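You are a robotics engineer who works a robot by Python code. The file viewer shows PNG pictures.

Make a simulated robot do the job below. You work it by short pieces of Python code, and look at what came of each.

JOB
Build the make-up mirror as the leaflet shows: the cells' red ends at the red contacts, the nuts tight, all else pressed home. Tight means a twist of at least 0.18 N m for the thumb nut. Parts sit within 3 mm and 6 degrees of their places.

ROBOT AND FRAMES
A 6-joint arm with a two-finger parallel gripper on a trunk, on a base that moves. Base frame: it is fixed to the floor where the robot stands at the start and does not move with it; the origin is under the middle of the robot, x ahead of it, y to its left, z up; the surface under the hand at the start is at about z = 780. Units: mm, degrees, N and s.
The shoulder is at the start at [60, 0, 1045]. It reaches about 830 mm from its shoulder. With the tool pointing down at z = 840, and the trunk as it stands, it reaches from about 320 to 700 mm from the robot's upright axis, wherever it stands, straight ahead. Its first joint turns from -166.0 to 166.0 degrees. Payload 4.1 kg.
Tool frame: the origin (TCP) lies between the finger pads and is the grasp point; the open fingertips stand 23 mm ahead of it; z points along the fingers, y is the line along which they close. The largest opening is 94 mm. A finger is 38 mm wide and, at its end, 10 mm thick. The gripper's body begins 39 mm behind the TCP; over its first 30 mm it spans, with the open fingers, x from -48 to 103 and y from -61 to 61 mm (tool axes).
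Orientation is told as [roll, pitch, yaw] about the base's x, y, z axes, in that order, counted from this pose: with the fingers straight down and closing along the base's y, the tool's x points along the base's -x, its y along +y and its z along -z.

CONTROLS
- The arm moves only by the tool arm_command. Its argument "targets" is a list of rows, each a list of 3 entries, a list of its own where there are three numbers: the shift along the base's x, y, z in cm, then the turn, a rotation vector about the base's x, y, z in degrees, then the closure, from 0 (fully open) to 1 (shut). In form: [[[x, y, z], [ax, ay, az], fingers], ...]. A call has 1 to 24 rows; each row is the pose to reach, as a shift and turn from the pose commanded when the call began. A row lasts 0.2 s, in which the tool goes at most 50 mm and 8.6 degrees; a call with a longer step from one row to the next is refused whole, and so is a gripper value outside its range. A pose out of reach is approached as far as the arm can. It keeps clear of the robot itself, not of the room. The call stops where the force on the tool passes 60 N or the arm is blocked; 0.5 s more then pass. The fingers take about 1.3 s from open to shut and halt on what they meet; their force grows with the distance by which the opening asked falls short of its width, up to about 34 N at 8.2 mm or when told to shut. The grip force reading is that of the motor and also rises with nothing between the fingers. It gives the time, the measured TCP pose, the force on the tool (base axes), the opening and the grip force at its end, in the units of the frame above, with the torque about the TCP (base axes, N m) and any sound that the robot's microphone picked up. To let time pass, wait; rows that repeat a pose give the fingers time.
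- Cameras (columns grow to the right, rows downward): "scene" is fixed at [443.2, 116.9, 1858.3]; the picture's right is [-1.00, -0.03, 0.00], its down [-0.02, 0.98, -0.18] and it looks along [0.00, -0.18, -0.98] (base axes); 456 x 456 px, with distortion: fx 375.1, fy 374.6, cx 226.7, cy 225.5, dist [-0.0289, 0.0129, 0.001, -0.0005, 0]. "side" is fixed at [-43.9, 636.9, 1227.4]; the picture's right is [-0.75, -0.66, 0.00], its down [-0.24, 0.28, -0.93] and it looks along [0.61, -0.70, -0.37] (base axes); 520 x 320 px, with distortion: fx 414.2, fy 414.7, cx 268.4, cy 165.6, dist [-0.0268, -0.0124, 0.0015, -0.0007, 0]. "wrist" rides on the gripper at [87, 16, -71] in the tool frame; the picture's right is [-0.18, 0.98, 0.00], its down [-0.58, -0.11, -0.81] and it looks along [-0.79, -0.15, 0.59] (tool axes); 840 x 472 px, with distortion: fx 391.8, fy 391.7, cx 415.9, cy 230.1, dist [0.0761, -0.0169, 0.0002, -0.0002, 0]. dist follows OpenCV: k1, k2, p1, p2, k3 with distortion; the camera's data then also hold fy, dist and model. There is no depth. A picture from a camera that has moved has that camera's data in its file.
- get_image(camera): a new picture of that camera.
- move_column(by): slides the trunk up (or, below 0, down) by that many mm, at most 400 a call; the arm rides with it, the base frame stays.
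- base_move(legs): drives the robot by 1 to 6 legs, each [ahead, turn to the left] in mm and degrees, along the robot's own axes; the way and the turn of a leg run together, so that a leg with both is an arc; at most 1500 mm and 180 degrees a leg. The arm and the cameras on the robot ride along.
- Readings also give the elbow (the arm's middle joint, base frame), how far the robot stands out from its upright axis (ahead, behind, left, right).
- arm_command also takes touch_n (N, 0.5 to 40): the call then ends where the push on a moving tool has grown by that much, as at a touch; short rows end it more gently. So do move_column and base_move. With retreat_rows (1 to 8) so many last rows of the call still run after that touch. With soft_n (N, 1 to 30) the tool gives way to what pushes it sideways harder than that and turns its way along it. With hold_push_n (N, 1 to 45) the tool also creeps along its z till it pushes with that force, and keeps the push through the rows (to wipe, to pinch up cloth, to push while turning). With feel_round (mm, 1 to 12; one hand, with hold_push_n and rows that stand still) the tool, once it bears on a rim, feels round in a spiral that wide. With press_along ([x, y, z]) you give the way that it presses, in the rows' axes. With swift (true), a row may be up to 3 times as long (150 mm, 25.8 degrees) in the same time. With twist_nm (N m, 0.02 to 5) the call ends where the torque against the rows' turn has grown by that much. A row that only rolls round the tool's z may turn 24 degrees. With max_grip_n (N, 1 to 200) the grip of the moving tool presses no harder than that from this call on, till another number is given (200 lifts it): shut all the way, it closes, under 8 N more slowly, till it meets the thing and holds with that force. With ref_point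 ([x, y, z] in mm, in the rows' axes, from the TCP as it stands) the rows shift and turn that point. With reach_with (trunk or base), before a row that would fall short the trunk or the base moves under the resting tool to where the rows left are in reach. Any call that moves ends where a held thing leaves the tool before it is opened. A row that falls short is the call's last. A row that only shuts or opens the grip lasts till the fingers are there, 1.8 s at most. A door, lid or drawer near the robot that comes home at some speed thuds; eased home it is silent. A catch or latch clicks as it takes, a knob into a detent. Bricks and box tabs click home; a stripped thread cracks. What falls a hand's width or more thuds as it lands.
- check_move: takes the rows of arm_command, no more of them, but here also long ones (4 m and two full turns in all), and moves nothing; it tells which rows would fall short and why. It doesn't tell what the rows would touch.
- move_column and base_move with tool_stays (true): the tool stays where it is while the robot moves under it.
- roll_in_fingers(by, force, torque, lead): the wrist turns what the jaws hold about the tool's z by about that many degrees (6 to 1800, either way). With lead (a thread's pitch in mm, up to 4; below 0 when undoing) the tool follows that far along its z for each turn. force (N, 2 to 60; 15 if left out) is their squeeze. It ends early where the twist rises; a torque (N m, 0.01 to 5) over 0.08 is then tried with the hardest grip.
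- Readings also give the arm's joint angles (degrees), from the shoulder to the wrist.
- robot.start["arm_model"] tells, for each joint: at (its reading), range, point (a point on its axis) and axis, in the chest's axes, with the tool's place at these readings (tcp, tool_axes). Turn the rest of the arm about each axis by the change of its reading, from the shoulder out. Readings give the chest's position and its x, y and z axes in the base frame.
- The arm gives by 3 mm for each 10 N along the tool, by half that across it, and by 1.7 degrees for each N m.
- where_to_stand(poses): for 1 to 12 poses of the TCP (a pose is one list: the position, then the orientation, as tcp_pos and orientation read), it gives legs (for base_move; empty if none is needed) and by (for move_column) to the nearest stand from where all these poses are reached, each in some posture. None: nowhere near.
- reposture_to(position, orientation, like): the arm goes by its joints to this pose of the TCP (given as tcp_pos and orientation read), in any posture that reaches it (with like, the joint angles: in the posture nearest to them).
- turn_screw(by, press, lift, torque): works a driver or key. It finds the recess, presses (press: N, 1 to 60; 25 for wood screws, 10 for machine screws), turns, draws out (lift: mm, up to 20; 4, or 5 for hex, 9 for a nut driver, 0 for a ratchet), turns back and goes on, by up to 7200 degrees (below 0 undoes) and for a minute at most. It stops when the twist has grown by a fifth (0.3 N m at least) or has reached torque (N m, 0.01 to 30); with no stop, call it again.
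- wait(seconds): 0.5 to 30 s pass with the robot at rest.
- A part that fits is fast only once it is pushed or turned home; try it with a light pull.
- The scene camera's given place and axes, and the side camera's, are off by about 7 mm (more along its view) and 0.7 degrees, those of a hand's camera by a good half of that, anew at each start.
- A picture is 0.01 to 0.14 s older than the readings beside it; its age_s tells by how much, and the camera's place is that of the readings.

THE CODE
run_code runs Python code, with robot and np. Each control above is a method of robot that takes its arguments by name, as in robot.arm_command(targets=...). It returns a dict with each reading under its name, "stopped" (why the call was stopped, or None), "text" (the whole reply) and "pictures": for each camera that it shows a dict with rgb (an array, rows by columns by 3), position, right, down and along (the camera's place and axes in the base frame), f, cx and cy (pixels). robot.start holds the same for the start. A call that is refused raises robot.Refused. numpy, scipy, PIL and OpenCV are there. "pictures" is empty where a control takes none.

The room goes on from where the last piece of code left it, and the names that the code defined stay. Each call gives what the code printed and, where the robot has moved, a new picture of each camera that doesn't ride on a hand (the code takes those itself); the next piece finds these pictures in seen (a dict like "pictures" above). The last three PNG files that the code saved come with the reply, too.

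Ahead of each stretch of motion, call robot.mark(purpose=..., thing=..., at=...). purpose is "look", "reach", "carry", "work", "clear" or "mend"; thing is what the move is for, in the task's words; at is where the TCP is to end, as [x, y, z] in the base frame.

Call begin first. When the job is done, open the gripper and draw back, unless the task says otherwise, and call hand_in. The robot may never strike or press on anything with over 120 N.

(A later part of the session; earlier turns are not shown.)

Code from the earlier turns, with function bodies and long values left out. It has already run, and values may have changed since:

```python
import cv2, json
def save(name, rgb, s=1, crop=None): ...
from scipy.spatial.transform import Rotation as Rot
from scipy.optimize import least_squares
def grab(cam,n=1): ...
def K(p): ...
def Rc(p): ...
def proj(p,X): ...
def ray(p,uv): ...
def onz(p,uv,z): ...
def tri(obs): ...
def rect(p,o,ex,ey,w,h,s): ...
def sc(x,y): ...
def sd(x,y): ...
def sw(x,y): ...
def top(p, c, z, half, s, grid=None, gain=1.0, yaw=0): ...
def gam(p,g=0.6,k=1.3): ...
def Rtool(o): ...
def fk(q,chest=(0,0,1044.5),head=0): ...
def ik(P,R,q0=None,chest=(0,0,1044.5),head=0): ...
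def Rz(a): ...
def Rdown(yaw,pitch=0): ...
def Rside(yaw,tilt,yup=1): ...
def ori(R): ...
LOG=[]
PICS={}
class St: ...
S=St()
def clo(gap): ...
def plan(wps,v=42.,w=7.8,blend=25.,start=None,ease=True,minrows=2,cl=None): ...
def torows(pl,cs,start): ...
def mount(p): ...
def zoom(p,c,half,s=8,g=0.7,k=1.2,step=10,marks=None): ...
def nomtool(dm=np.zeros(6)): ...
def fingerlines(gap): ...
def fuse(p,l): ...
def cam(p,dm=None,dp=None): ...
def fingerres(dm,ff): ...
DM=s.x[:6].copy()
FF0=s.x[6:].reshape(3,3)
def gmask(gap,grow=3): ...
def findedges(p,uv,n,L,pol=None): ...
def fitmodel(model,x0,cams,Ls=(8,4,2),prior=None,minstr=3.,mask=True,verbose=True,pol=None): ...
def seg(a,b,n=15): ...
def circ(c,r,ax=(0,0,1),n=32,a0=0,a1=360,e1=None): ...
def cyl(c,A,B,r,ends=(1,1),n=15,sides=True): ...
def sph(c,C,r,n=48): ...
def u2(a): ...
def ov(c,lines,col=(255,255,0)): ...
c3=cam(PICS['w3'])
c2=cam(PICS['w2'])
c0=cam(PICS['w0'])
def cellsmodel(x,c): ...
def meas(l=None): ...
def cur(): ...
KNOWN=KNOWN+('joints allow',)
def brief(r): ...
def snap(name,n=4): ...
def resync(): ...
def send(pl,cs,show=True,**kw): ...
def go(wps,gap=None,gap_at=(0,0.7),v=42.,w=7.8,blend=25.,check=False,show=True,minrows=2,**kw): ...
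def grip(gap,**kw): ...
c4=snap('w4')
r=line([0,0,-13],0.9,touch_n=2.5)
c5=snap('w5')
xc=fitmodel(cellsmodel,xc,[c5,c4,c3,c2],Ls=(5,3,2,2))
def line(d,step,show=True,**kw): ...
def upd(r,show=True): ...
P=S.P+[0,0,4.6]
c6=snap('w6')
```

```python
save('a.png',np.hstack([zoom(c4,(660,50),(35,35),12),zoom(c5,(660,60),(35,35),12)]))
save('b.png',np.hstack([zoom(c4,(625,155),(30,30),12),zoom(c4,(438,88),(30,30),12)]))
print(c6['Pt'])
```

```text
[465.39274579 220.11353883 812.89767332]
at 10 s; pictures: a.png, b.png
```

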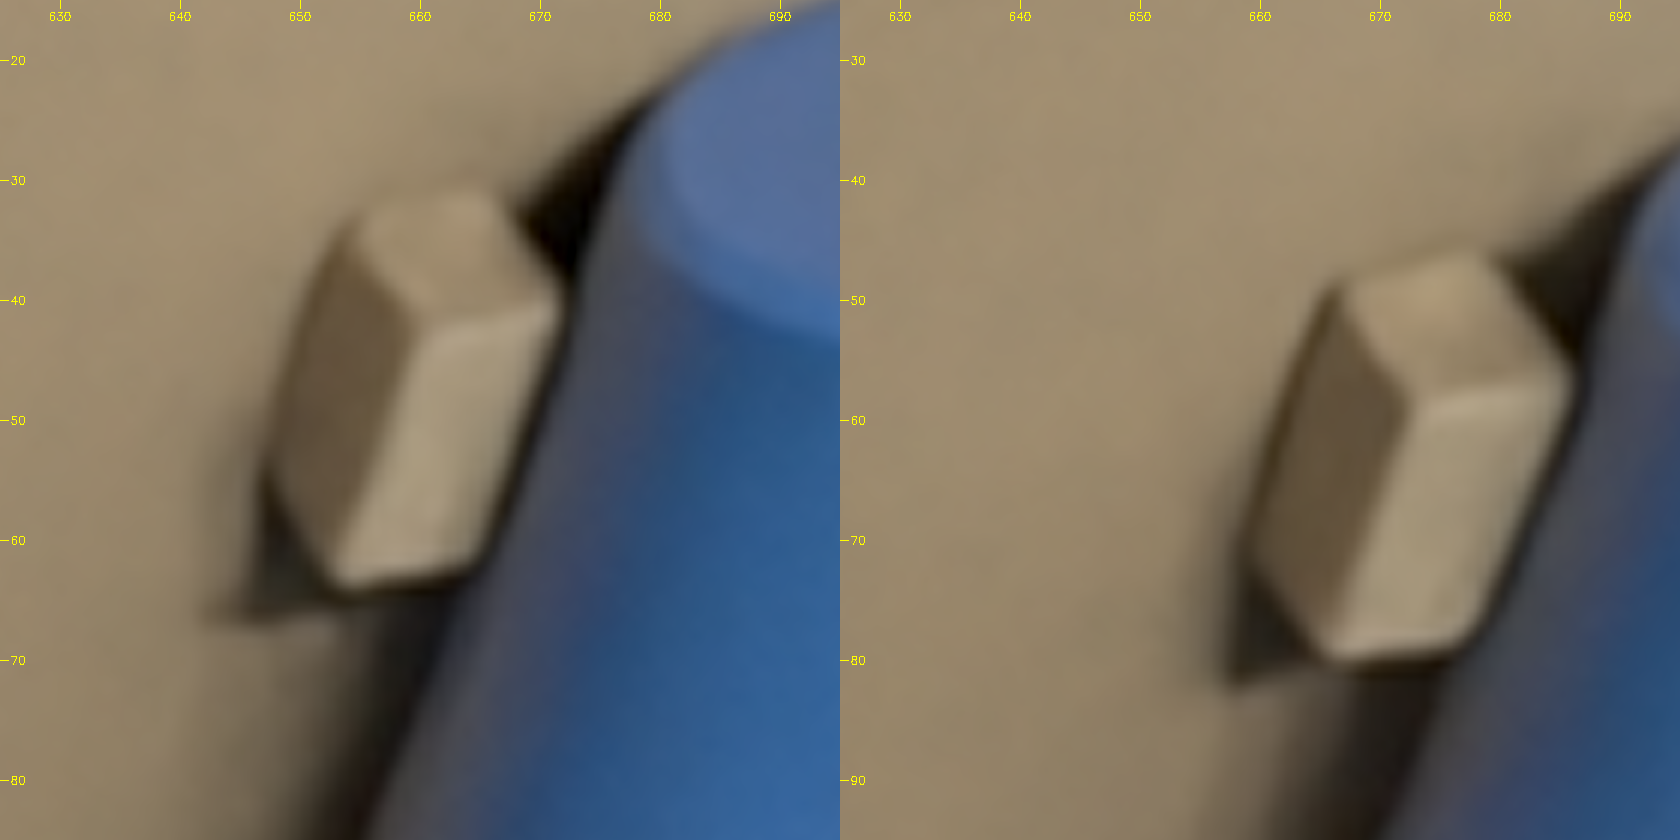

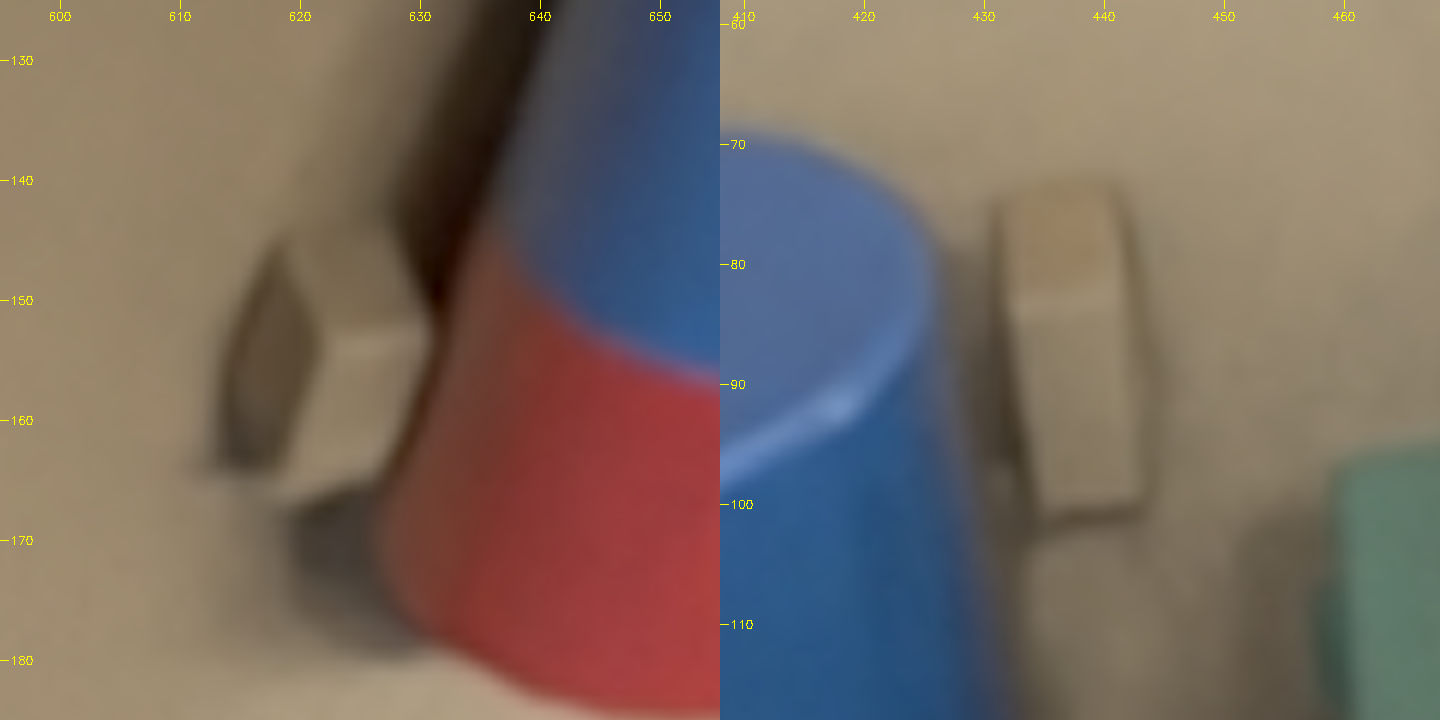

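```python
C3=np.array([482.87,294.58,792.07]); ex=u2(-14.4); ey=u2(75.6)
def height(c,bot,topp,z0):
    B=onz(c,bot,z0); s=least_squares(lambda h:proj(c,B+[0,0,h[0]])-topp,[4.]); return B,s.x[0],s.fun
for c,b,t,t2 in [(c4,(654,32.5),(660,42),(652.6,64.5)),(c5,(666,48.5),(672.5,58.5),(665.5,80.5)),(c4,(618.5,144.5),(622,153.5),(618,167.5))]:
    B,h,e=height(c,b,t,785.1); F=onz(c,t2,785.1+h); print(h.round(2),e.round(1),((B-C3)@ex).round(1),((F-C3)@ex).round(1),((B-C3)@ey).round(1))
print(tri([(c4,(660,42)),(c5,(672.5,58.5))]),tri([(c4,(652.6,64.5)),(c5,(665.5,80.5)),(c3,(663,5.5))]))
x1=fitmodel(cellsmodel,xc,[c6],Ls=(5,3,2,2),prior=lambda x:[(x[1]-6.98)*100,(x[2]-48.02)*20])
```

```text
4.56 [ 0.3 -0.2] -21.5 -15.3 -9.5
4.45 [ 0.2 -0.2] -21.4 -15.3 -9.6
4.34 [ 0.5 -0.2] 16.9 23.6 -9.4
(array([460.3435279 , 290.86506138, 788.86916196]), [array([-0.3,  0.2]), array([ 0.3, -0.2])]) (array([466.69709004, 289.61520684, 788.46869074]), [array([0.1, 0. ]), array([-0.7,  0.1]), array([ 0.5, -0.1])])
fit [791.96   6.98  48.02 464.05 219.88 -14.33 473.66 256.77 -14.44 483.36
 293.91 -14.5 ] n [174] med 0.13
at 10 s; pictures: none, as the robot has not moved
```

```python
robot.mark(purpose='mend',thing='first cell',at=[463.3,220.3,815])
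P=S.P.copy(); P2=P+[-0.5,0,1.7]
send([(P,S.R,0),(P2,S.R,0),(P2,S.R,0),(P2,S.R,0)],[clo(24.5),clo(24.5),clo(24.5),1.0],max_grip_n=12)
c7=snap('w7'); print(c7['Pt'])
def toolcam(c):
    q=nomtool(DM)
    for k in ('rgb','f32','gap','mask'): q[k]=c[k]
    return q
def heldcell(x,c):
    a=Rot.from_euler('yz',x[3:5],degrees=True).apply([1,0,0]); return cyl(c,x[:3]-a*24,x[:3]+a*24,6.98)
t7=toolcam(c7); h=fitmodel(heldcell,[0,0,22,0,0],[t7],Ls=(6,3,2))
save('a.png',zoom(c7,(420,160),(130,120),4,step=20,marks=[ov(t7,heldcell(h,t7))]))
```

```text
t=11.6 P=[463.6 220.3 815.1] o=[ -0.1  -0.1 -14.4] F=[0.0, -0.3, 0.5] T=[0.01, -0.01, 0.03] gap=13.5 gf=9.6
   >> ['mean force: [0.0, 0.05, 0.17]']
[463.58453814 220.45835932 815.07087495]
fit [ 0.32  0.22 22.35  0.34 -0.06] n [33] med 0.13
at 12 s; pictures: scene, side, a.png
```

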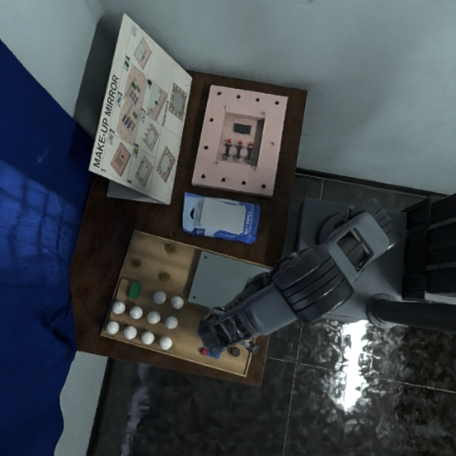

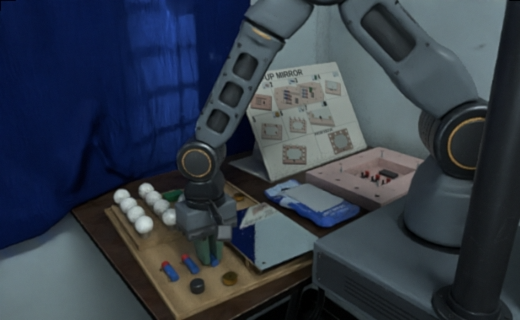

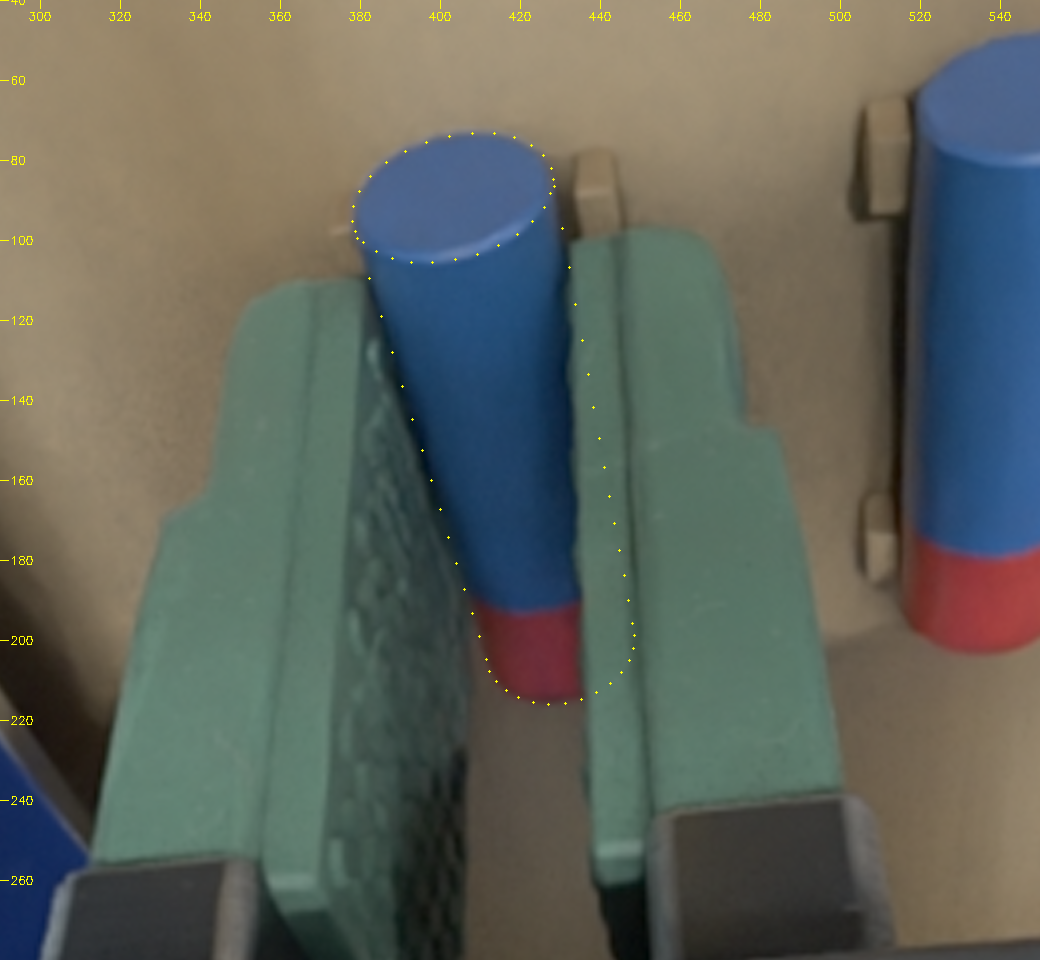

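```python
robot.mark(purpose='carry',thing='first cell',at=[447,-301,818])
wp=[(S.P+[0,0,45],S.R),((455,120,915),Rdown(-28)),((440,-190,915),Rdown(-78))]
go(wp,check=True)
go(wp,v=40)
c8=snap('w8'); save('a.png',c8['rgb'],2)
t8=toolcam(c8); h=fitmodel(heldcell,h,[t8],Ls=(6,3,2))
```

```text
13 rows: every row is in reach
t=14.8 P=[ 440.3 -189.3  916.3] o=[  0.    0.  -77.9] F=[0.4, -0.1, 0.4] T=[0.04, 0.01, 0.04] gap=13.5 gf=9.0
fit [ 0.08  0.13 22.7   0.37 -0.17] n [36] med 0.18
at 15 s; pictures: scene, side, a.png
```

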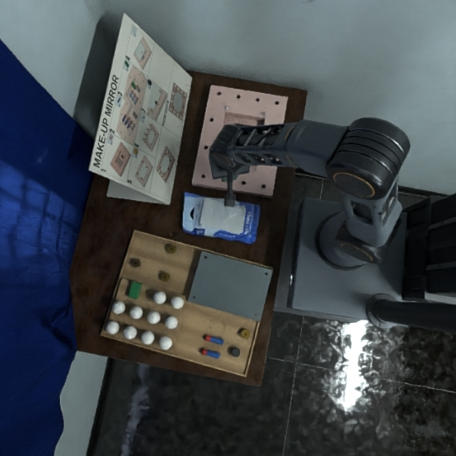

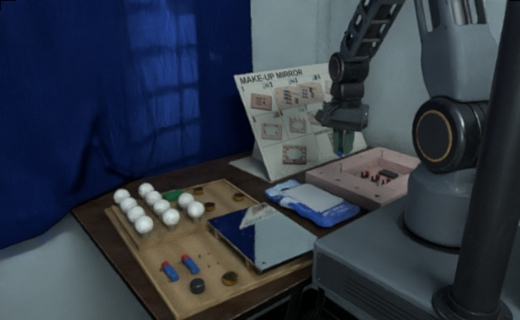

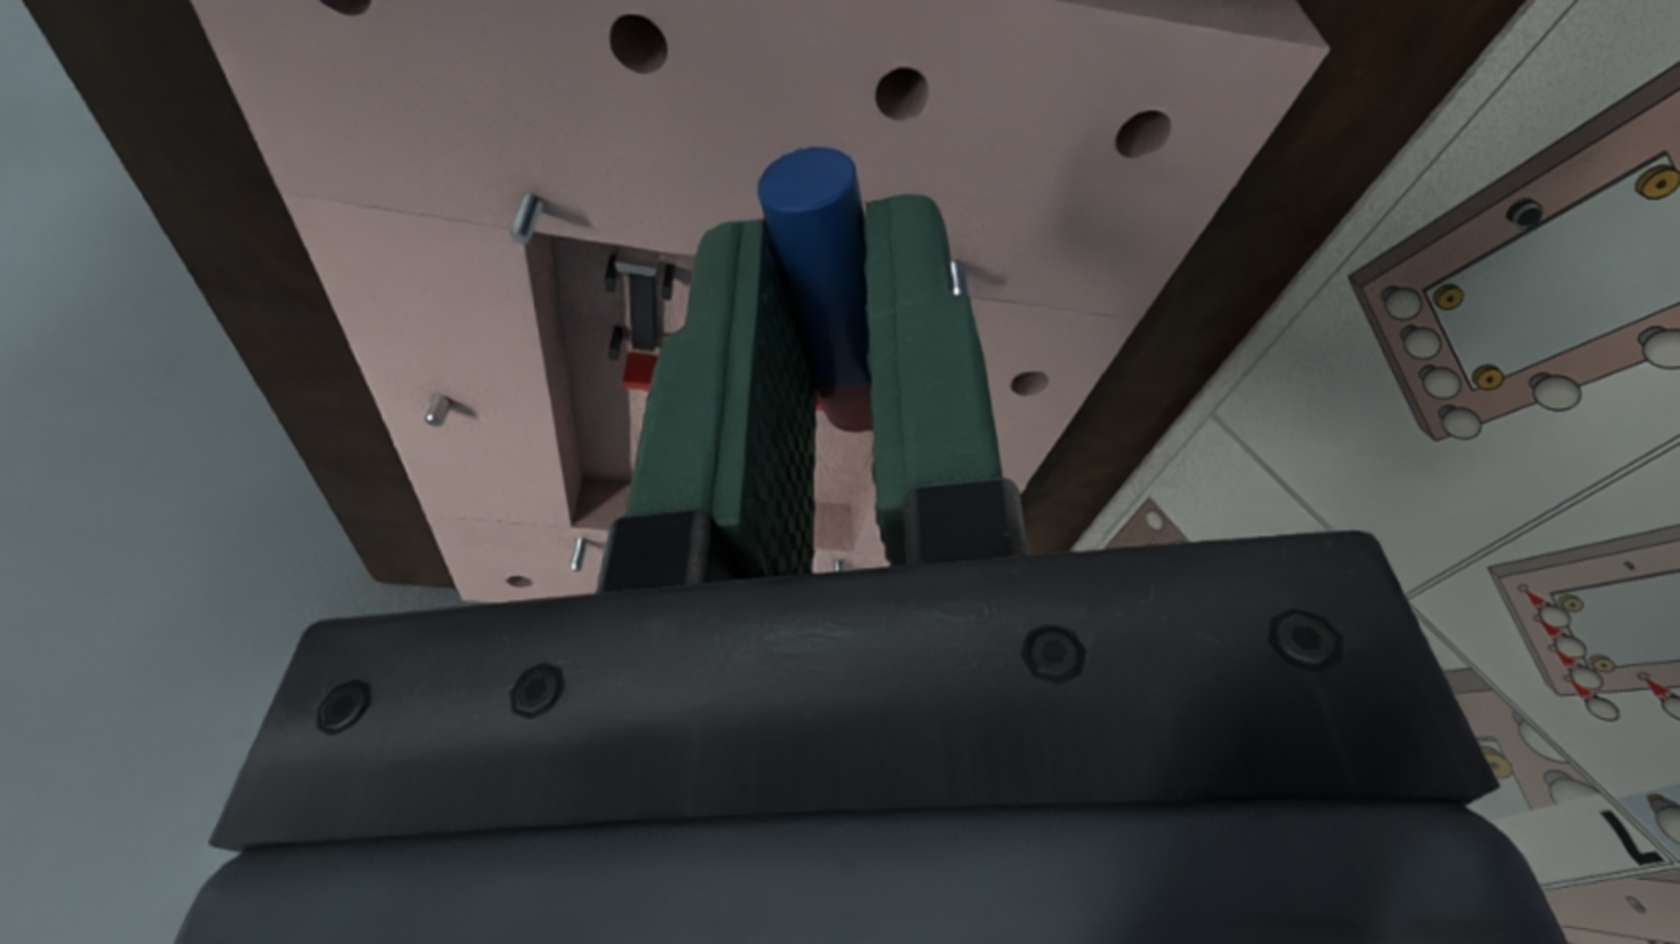

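```python
go([((444,-286,882),Rdown(-98))],v=35)
c9=snap('w9'); save('a.png',c9['rgb'],2)
t9=toolcam(c9); h=fitmodel(heldcell,h,[t9],Ls=(6,3,2))
save('b.png',zoom(c9,(350,90),(160,90),5,step=20))
```

```text
t=16.0 P=[ 444.2 -288.1  884. ] o=[  0.    0.2 -97.9] F=[0.4, 0.1, 0.4] T=[0.0, -0.02, 0.04] gap=13.5 gf=10.0
fit [ 0.38  0.22 22.3   0.48 -0.18] n [31] med 0.11
at 16 s; pictures: scene, side, a.png, b.png
```

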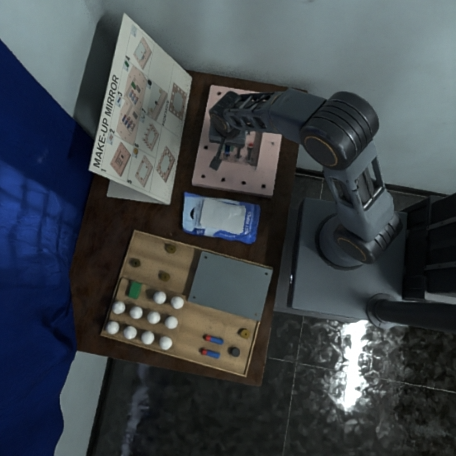

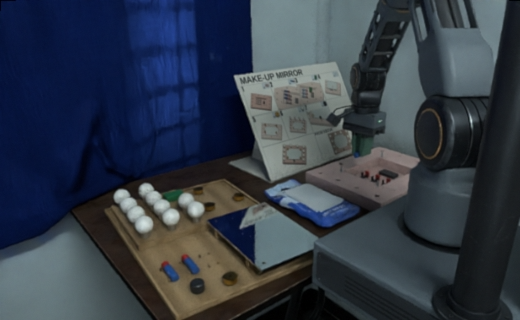

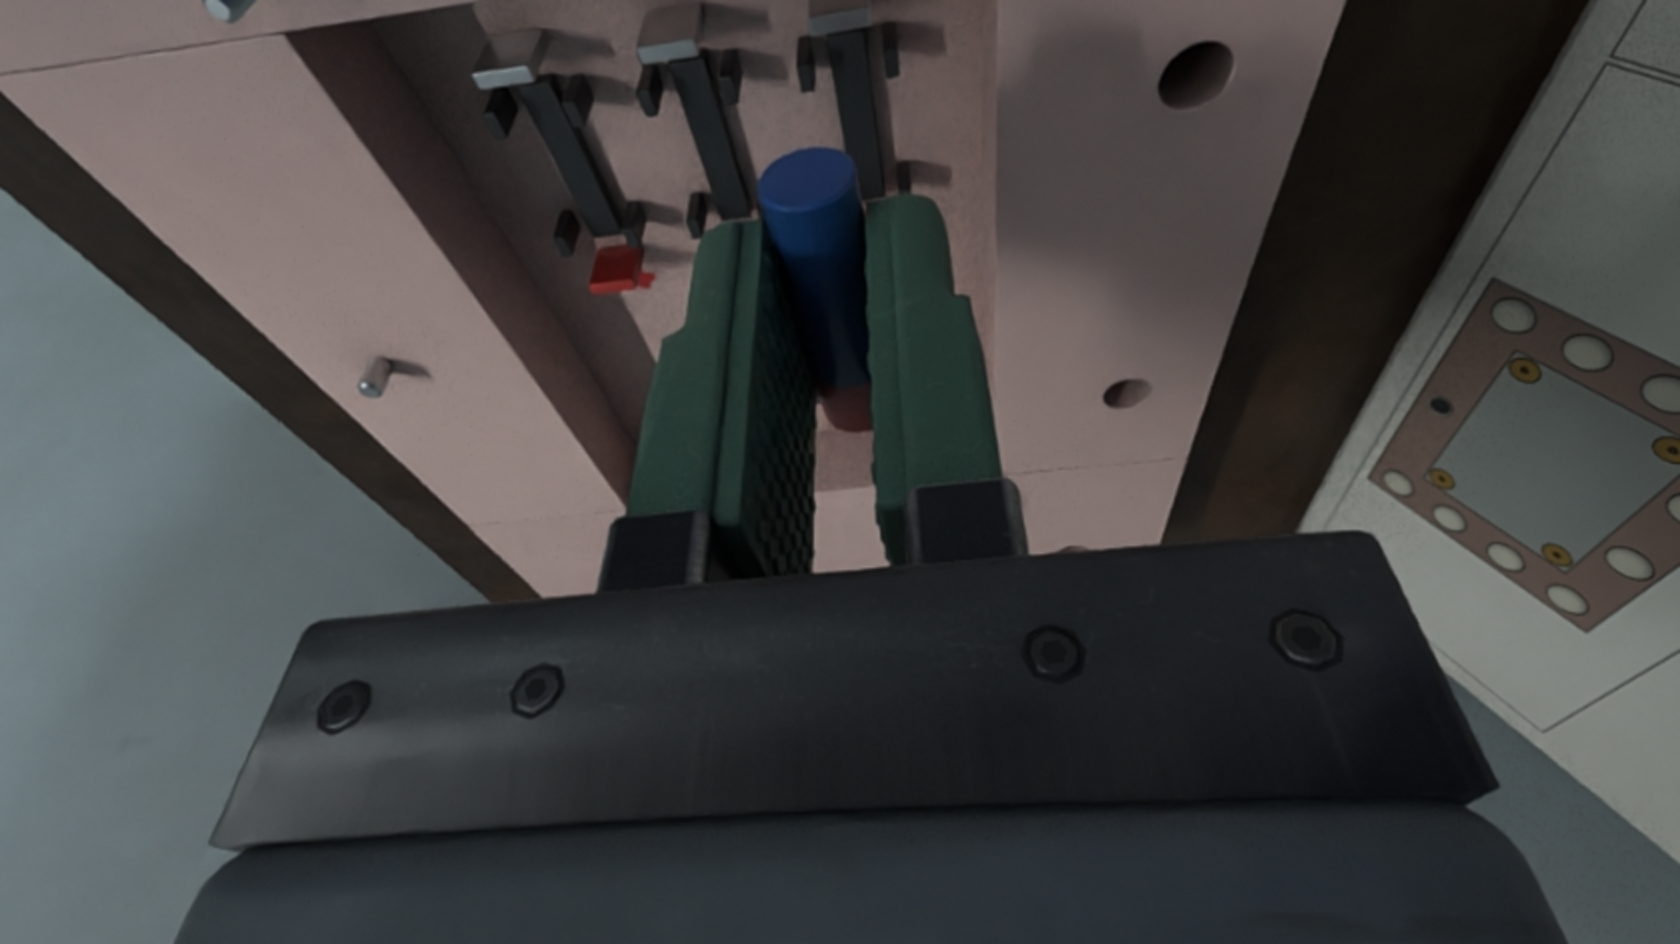

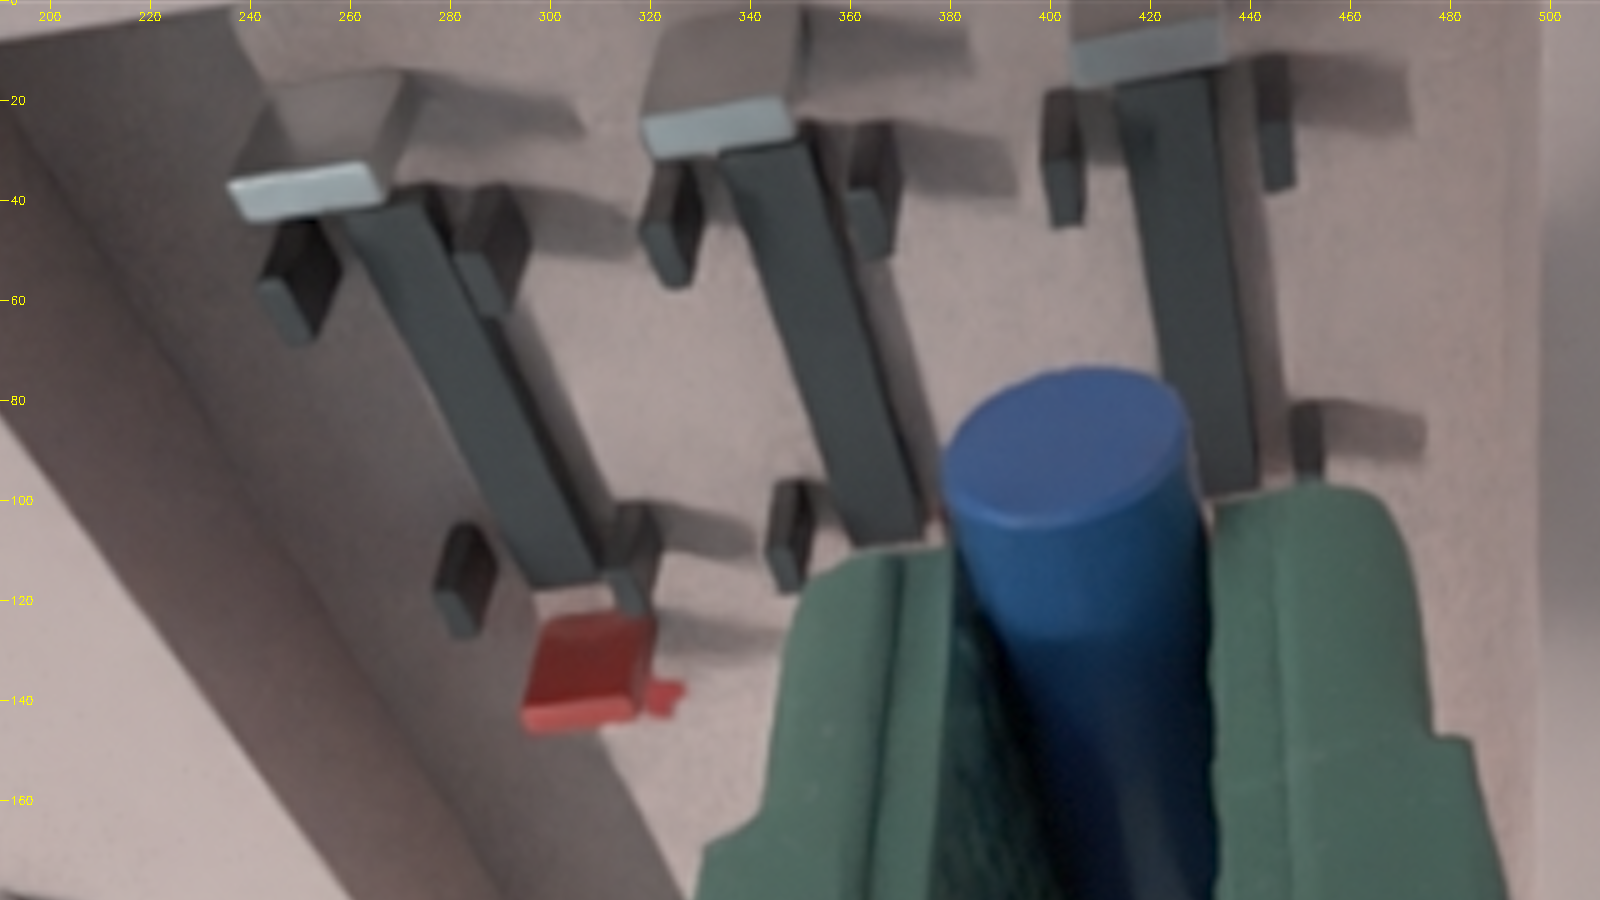

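```python
def F2W(F,q): 
    q=np.asarray(q,float); return np.array(F[:3])+q@Rz(F[3]).T
def W2F(F,X): return (np.asarray(X,float)-np.array(F[:3]))@Rz(F[3])
def holesF(g):
    a1,b1,a2,b2=g[:4]
    return np.array([[a1*k,b1*s,0] for s in (1,-1) for k in (1,1/3,-1/3,-1)]+[[a2,b2,0],[a2,-b2,0]])
def rectl(a0,a1,b0,b1,z,n=20,m=1.5):
    return [seg((a0,b0+m,z),(a0,b1-m,z),n),seg((a1,b0+m,z),(a1,b1-m,z),n),seg((a0+m,b0,z),(a1-m,b0,z),n),seg((a0+m,b1,z),(a1-m,b1,z),n)]
def framemodel(x,c):
    F=x[:4]; g=x[4:]; rh,A,B,ca,cb=g[4:9]
    L=[circ(q,rh,n=20) for q in holesF(g)]+rectl(-A,A,-B,B,0,40)+rectl(-ca,ca,-cb,cb,0,25)
    return [F2W(F,l) for l in L]
# start values from points
F0=[408.5,-330,807.5,-8]
for n,o in {'holeFL':[(c0,sw(210,84)),(c2,sw(88,520)),(c8,sw(1143,134))],'holeT1':[(c8,sw(1029,383)),(c9,sw(1196,74))],'cornerFL':[(c0,sw(318,153)),(c2,sw(200,546)),(c8,sw(1330,47))],
  'cavNL':[(c8,sw(524,233)),(c9,sw(285,33))],'shaft top':[(c8,sw(435,417)),(c9,sw(370,387))],'shaft foot':[(c8,sw(443,402)),(c9,sw(383,365))],'studNL top':[(c8,sw(520,234)),(c9,sw(222,8))],
  'red top L':[(c8,sw(623,387)),(c9,(294.5,144))],'grey top':[(c8,sw(636,270)),(c9,(251.5,38.5))],'post':[(c8,sw(610,286)),(c9,(247.5,62))],'post2':[(c8,sw(615,354)),(c9,(281.5,122))]}.items():
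    X,e=tri(o); print(n,X.round(1),W2F(F0,X).round(1),e)
for q in [sw(902,93),sw(638,43),sw(519,581)]: X=onz(c8,q,807.5); print(W2F(F0,X).round(1))
for q in [sw(1127,393)]: X=onz(c9,q,807.5); print(W2F(F0,X).round(1))
```

```text
holeFL [ 516.1 -209.9  807.8] [ 89.9 133.9   0.3] [array([0.9, 1. ]), array([0.7, 0.6]), array([-3.2, -0.1])]
holeT1 [ 512.  -302.1  806.7] [98.6 42.  -0.8] [array([ 0.4, -0.1]), array([-0.8,  0.4])]
cornerFL [ 549.2 -188.9  808.7] [119.7 159.3   1.2] [array([0.4, 0.6]), array([0.6, 0.8]), array([-3.6, -0.3])]
cavNL [ 357.8 -241.8  809.9] [-62.5  80.3   2.4] [array([-0.2,  0.3]), array([ 0.2, -0.5])]
shaft top [ 308.7 -314.7  816.7] [-100.9    1.3    9.2] [array([-0.6,  1. ]), array([ 0.5, -1.5])]
shaft foot [ 309.3 -315.1  809.2] [-100.3    1.     1.7] [array([-0.3,  0.5]), array([ 0.3, -0.7])]
studNL top [ 361.9 -232.8  822.4] [-59.7  89.8  14.9] [array([-0.8,  0.8]), array([ 0.7, -1.7])]
red top L [ 369.  -315.5  799.8] [-41.2   8.8  -7.7] [array([-0.1,  0.1]), array([ 0. , -0.1])]
grey top [ 382.2 -264.   797.6] [-35.3  61.7  -9.9] [array([-0.3,  0.3]), array([ 0.3, -0.6])]
post [ 372.  -273.3  794.5] [-44.   51.1 -13. ] [array([-0.1,  0.1]), array([ 0.1, -0.2])]
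post2 [ 367.1 -305.2  793.8] [-44.4  18.8 -13.7] [array([-0.3,  0.3]), array([ 0.2, -0.5])]
[ 30.5 134.9   0. ]
[-30.4 135.8   0. ]
[ -94.7 -134.6    0. ]
[ 97.2 -49.6   0. ]
at 16 s; pictures: none, as the robot has not moved
```

```python
SIGP=np.array([.5,.5,.5,.08,.08,.08])
def fitBA(model,x0,pics,Ls=(6,3,2),prior=None,mountfit=False,minstr=3.,sig=1.0,verbose=True,keep=True):
    global DM,FF0
    nx=len(x0); npc=len(pics)
    X=np.r_[np.array(x0,float),np.concatenate([p.get('dp',np.zeros(6)) for p in pics]),(np.r_[DM,FF0.ravel()] if mountfit else [])]
    def cams(X):
        dm=X[nx+6*npc:nx+6*npc+6] if mountfit else DM
        return [cam(p,dm,X[nx+6*i:nx+6*i+6]) for i,p in enumerate(pics)]
    for L in Ls:
        obs=[]
        for c in cams(X):
            ls=[proj(c,l) for l in model(X[:nx],c)]; uv=np.concatenate(ls); tg=np.concatenate([np.gradient(l,axis=0) for l in ls]); tg/=np.linalg.norm(tg,axis=1,keepdims=True)+1e-9
            n=np.c_[tg[:,1],-tg[:,0]]; H,W=c['rgb'].shape[:2]
            d,sg=findedges(c,uv,n,L); e=uv+d[:,None]*n; ok=(sg>minstr)
            for q in (uv,e):
                ok&=(q[:,0]>2)&(q[:,0]<W-3)&(q[:,1]>2)&(q[:,1]<H-3)
                if 'gap' in c or 'mask' in c:
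                    gm=c['mask'] if 'mask' in c else gmask(c['gap'])
                    ok&=gm[np.clip(q[:,1].round().astype(int),0,H-1),np.clip(q[:,0].round().astype(int),0,W-1)]==0
            obs.append((ok,e,n))
        fs=max(L/4,0.5)
        def f(X):
            r=np.concatenate([((proj(c,np.concatenate(model(X[:nx],c)))-e)*n).sum(1)[ok] for c,(ok,e,n) in zip(cams(X),obs)])
            f.r=r; r=np.sign(r)*fs*np.sqrt(np.log1p((r/fs)**2))/sig
            pr=[X[nx+6*i:nx+6*i+6]/(SIGP if 'Pf' in p else np.array([7,7,10,.7,.7,.7])) for i,p in enumerate(pics)]
            if prior: pr.append(np.atleast_1d(prior(X[:nx])))
            if mountfit: pr.append(fingerres(X[nx+6*npc:nx+6*npc+6],X[nx+6*npc+6:].reshape(3,3)))
            return np.concatenate([r]+pr)
        s=least_squares(f,X,max_nfev=25); X=s.x; f(X)
    if keep:
        for i,p in enumerate(pics): p['dp']=X[nx+6*i:nx+6*i+6]
        if mountfit: DM=X[nx+6*npc:nx+6*npc+6].copy(); FF0=X[nx+6*npc+6:].reshape(3,3).copy()
    if verbose:
        print('BA',X[:nx].round(2),'n',[int(o[0].sum()) for o in obs],'med %.2f'%np.median(abs(f.r)))
        for i in range(npc): print('   dp',X[nx+6*i:nx+6*i+6].round(2))
        if mountfit: print('   DM',X[nx+6*npc:nx+6*npc+6].round(2))
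    return X[:nx]
def addmask(p,lines):
    t=nomtool(DM); m=gmask(p['gap']); k=np.zeros_like(m)
    cv2.fillConvexPoly(k,cv2.convexHull(proj(t,np.concatenate(lines)).round().astype(np.int32)),1)
    p['mask']=m|cv2.dilate(k,np.ones((7,7),np.uint8))
for k in ('w8','w9'): addmask(PICS[k],heldcell(h,t9))
xf=fitBA(framemodel,[407.5,-332,808,-7.5, 91,135,98,45,6,120,160,60,78],[PICS[k] for k in ('w8','w9','w0','w2','w1')],Ls=(10,6,3,2))
c8=cam(PICS['w8']); c9=cam(PICS['w9'])
save('a.png',zoom(c8,(420,160),(400,160),2,step=40,marks=[ov(c8,framemodel(xf,c8))]))
save('b.png',zoom(c9,(380,160),(380,160),2,step=40,marks=[ov(c9,framemodel(xf,c9))]))
```

```text
BA [ 405.95 -329.47  808.97   -8.8    90.66  135.44   98.57   45.19    6.21
  120.67  160.5    62.57   79.38] n [186, 114, 48, 33, 21] med 0.15
   dp [-0.56 -0.03 -0.03 -0.08  0.08 -0.01]
   dp [-0.73  0.23 -0.9   0.02  0.11 -0.  ]
   dp [ 0.36 -0.    0.25 -0.05 -0.05  0.05]
   dp [ 0.22 -0.09  0.41 -0.08 -0.03  0.04]
   dp [ 0.72 -0.11  0.26 -0.04 -0.08  0.09]
at 16 s; pictures: a.png, b.png
```

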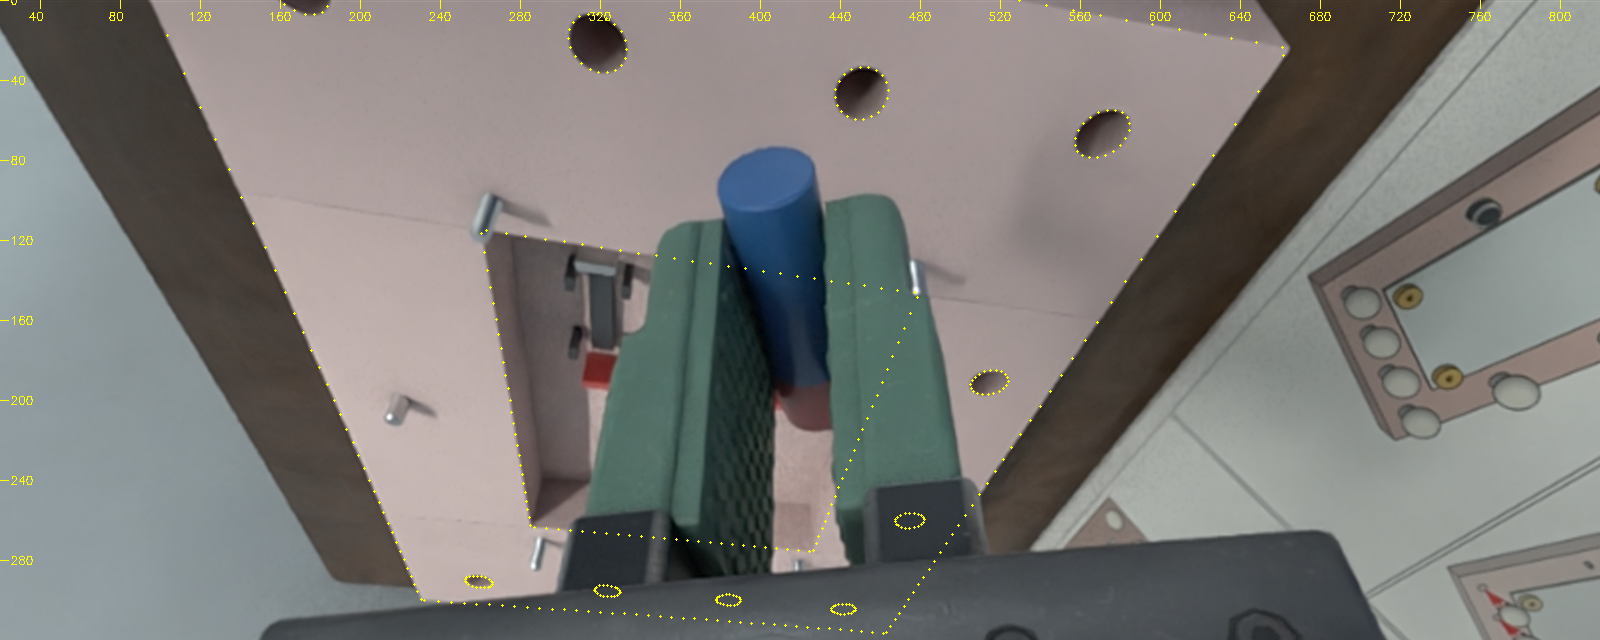

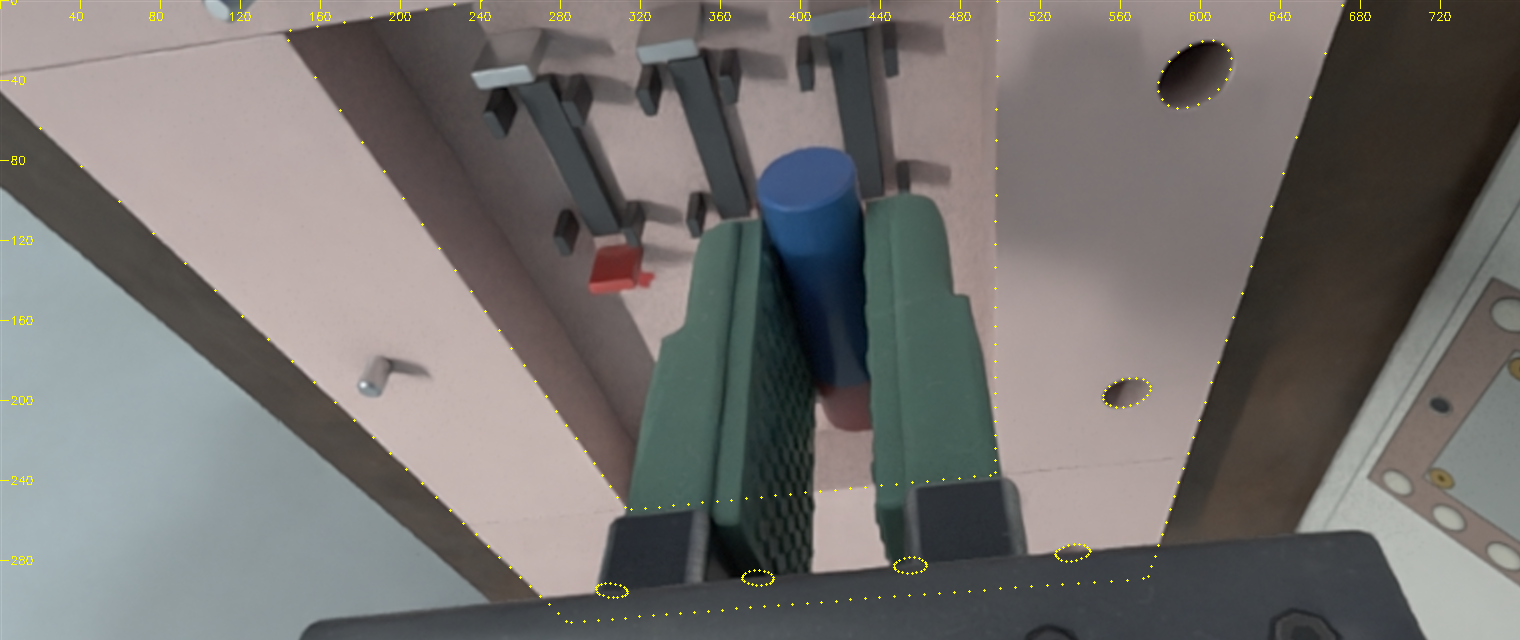

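```python
xf=fitBA(framemodel,xf,[PICS[k] for k in ('w8','w9','w0','w2','w1')],Ls=(3,2),mountfit=True,prior=lambda x:[(x[4]-90)*5,(x[5]-135)*5,(x[7]-45)*5])
F=xf[:4].copy(); c8=cam(PICS['w8']); c9=cam(PICS['w9'])
save('a.png',np.hstack([zoom(c8,(320,165),(35,45),10,g=.5),zoom(c9,(285,85),(55,75),6,g=.5)[:900]]))
```

```text
BA [ 406.37 -328.98  810.09   -8.86   90.02  134.98   98.03   45.05    6.18
  120.05  159.98   62.21   78.97] n [192, 121, 48, 42, 22] med 0.11
   dp [-0.1  -0.15  0.07 -0.   -0.    0.01]
   dp [-0.33  0.28 -0.57  0.06  0.04 -0.01]
   dp [ 0.06  0.04  0.09 -0.02 -0.01  0.01]
   dp [ 0.08 -0.07  0.25 -0.05 -0.01  0.01]
   dp [ 0.3  -0.1   0.17 -0.03 -0.03  0.03]
   DM [ 1.54 -0.56 -0.43  0.03 -0.26 -0.05]
at 16 s; pictures: a.png
```

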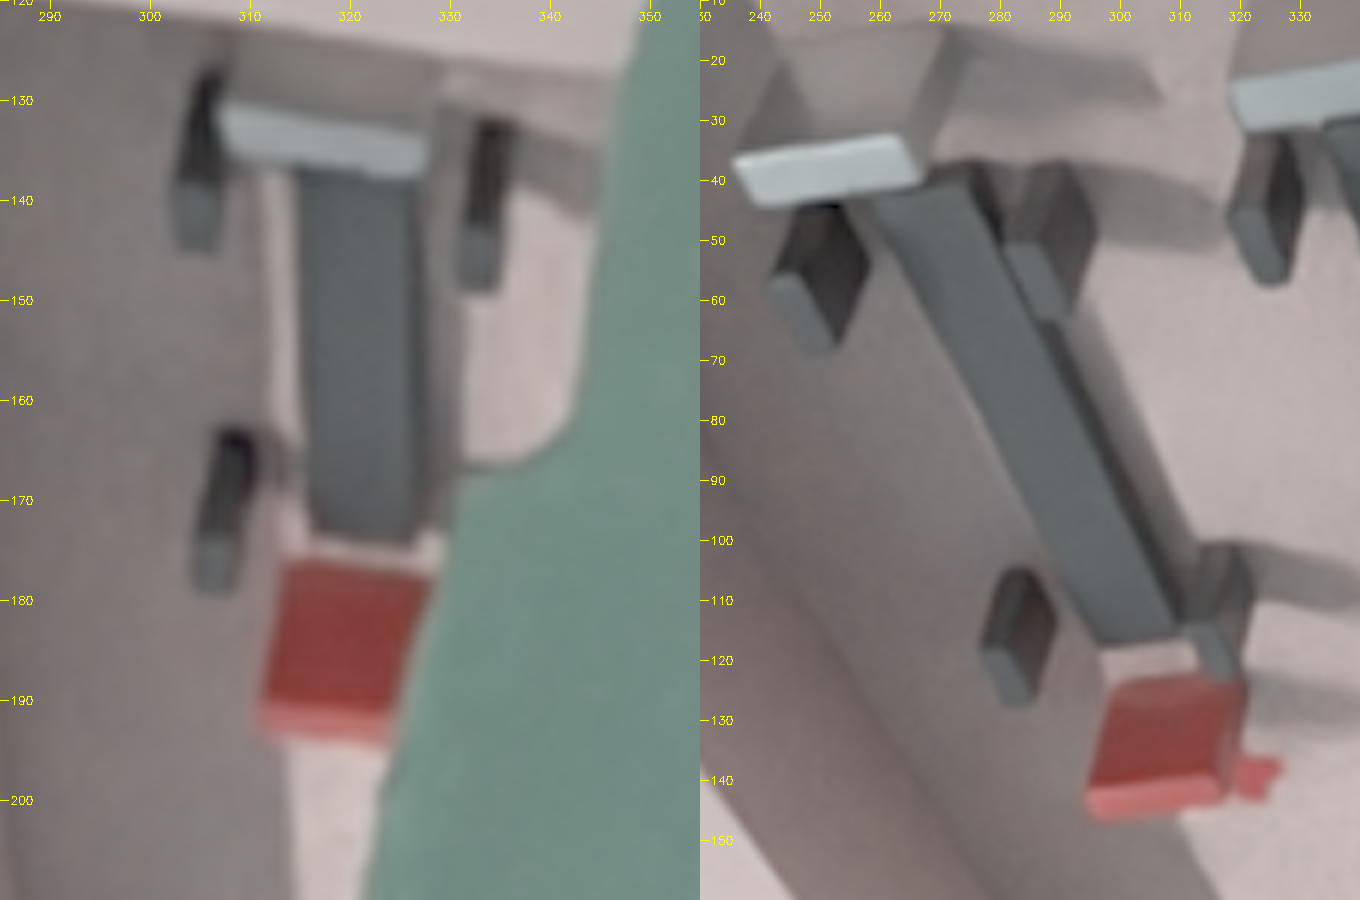

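```python
for n,a,b in [('grey top c',(317.3,134.3),(251.3,38.5)),('postL1 top c',(304.8,141.5),(247.7,61.7)),('postR1 top c',(333,146),(286.5,56.5)),('postL2 top',(306.5,176.3),(281.5,122.3)),('strip end',(321.2,174.5),(303,117.3)),('red top L',(311.3,192),(295.3,144)),('red foot L',(313.7,175.5),(299.3,123.5)),('postL2 foot',(308.5,163),(283,104.5))]:
    X,e=tri([(c8,a),(c9,b)]); print(n,W2F(F,X).round(1),e)
def holdermodel(x,c):
    b0,sp,a0,zp,hl,pt,pw,zq,qa,qb,zs,sw_,sl=x
    L=[]
    for k in (-1,0,1):
        a=a0+k*sp
        L+=rectl(a-pw,a+pw,b0+hl,b0+hl+pt,zp,6,.7)[2:]+rectl(a-pw,a+pw,b0+hl,b0+hl+pt,zp,3,.9)[:2]
        L+=rectl(a-pw,a+pw,b0-hl-pt,b0-hl,zp,6,.7)[2:]+rectl(a-pw,a+pw,b0-hl-pt,b0-hl,zp,3,.9)[:2]
        for s in (-1,1):
            for t in (-1,1):
                L+=rectl(a+s*qa-1.25,a+s*qa+1.25,b0+t*qb-3,b0+t*qb+3,zq,3,.7)
        L+=rectl(a-sw_,a+sw_,b0-sl+1,b0+sl-8,zs,10,1)[:2]
    return [F2W(F,l) for l in L]
xh=fitmodel(holdermodel,[34.5,35,0,-10.5,25,3,6,-15,8.8,16,-21,3.5,20],[c8,c9],Ls=(4,2.5,1.5,1.5),prior=lambda x:[x[-1]-20])
save('a.png',zoom(c9,(350,80),(130,80),6,step=20,g=.5,marks=[ov(c9,holdermodel(xh,c9))]))
```

```text
grey top c [-34.1  60.9 -11.4] [array([ 0., -0.]), array([-0.,  0.])]
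postL1 top c [-42.6  50.2 -15.1] [array([-0.,  0.]), array([ 0. , -0.1])]
postR1 top c [-25.   50.1 -14.7] [array([-0.,  0.]), array([ 0., -0.])]
postL2 top [-42.9  17.7 -15.5] [array([ 0.1, -0.1]), array([-0. ,  0.1])]
strip end [-33.8  14.9 -21.4] [array([-0.1,  0.1]), array([ 0.1, -0.2])]
red top L [-39.2   7.5 -10.3] [array([ 0. , -0.1]), array([-0. ,  0.1])]
red foot L [-39.8   7.7 -26.3] [array([ 0.1, -0.1]), array([-0.1,  0.1])]
postL2 foot [-43.   20.4 -25.9] [array([ 0.1, -0.1]), array([-0.1,  0.2])]
fit [ 33.77  34.11   0.   -11.3   25.56   3.24   5.76 -14.84   8.9   16.06
 -22.08   3.83  20.  ] n [52, 148] med 0.19
at 16 s; pictures: a.png
```

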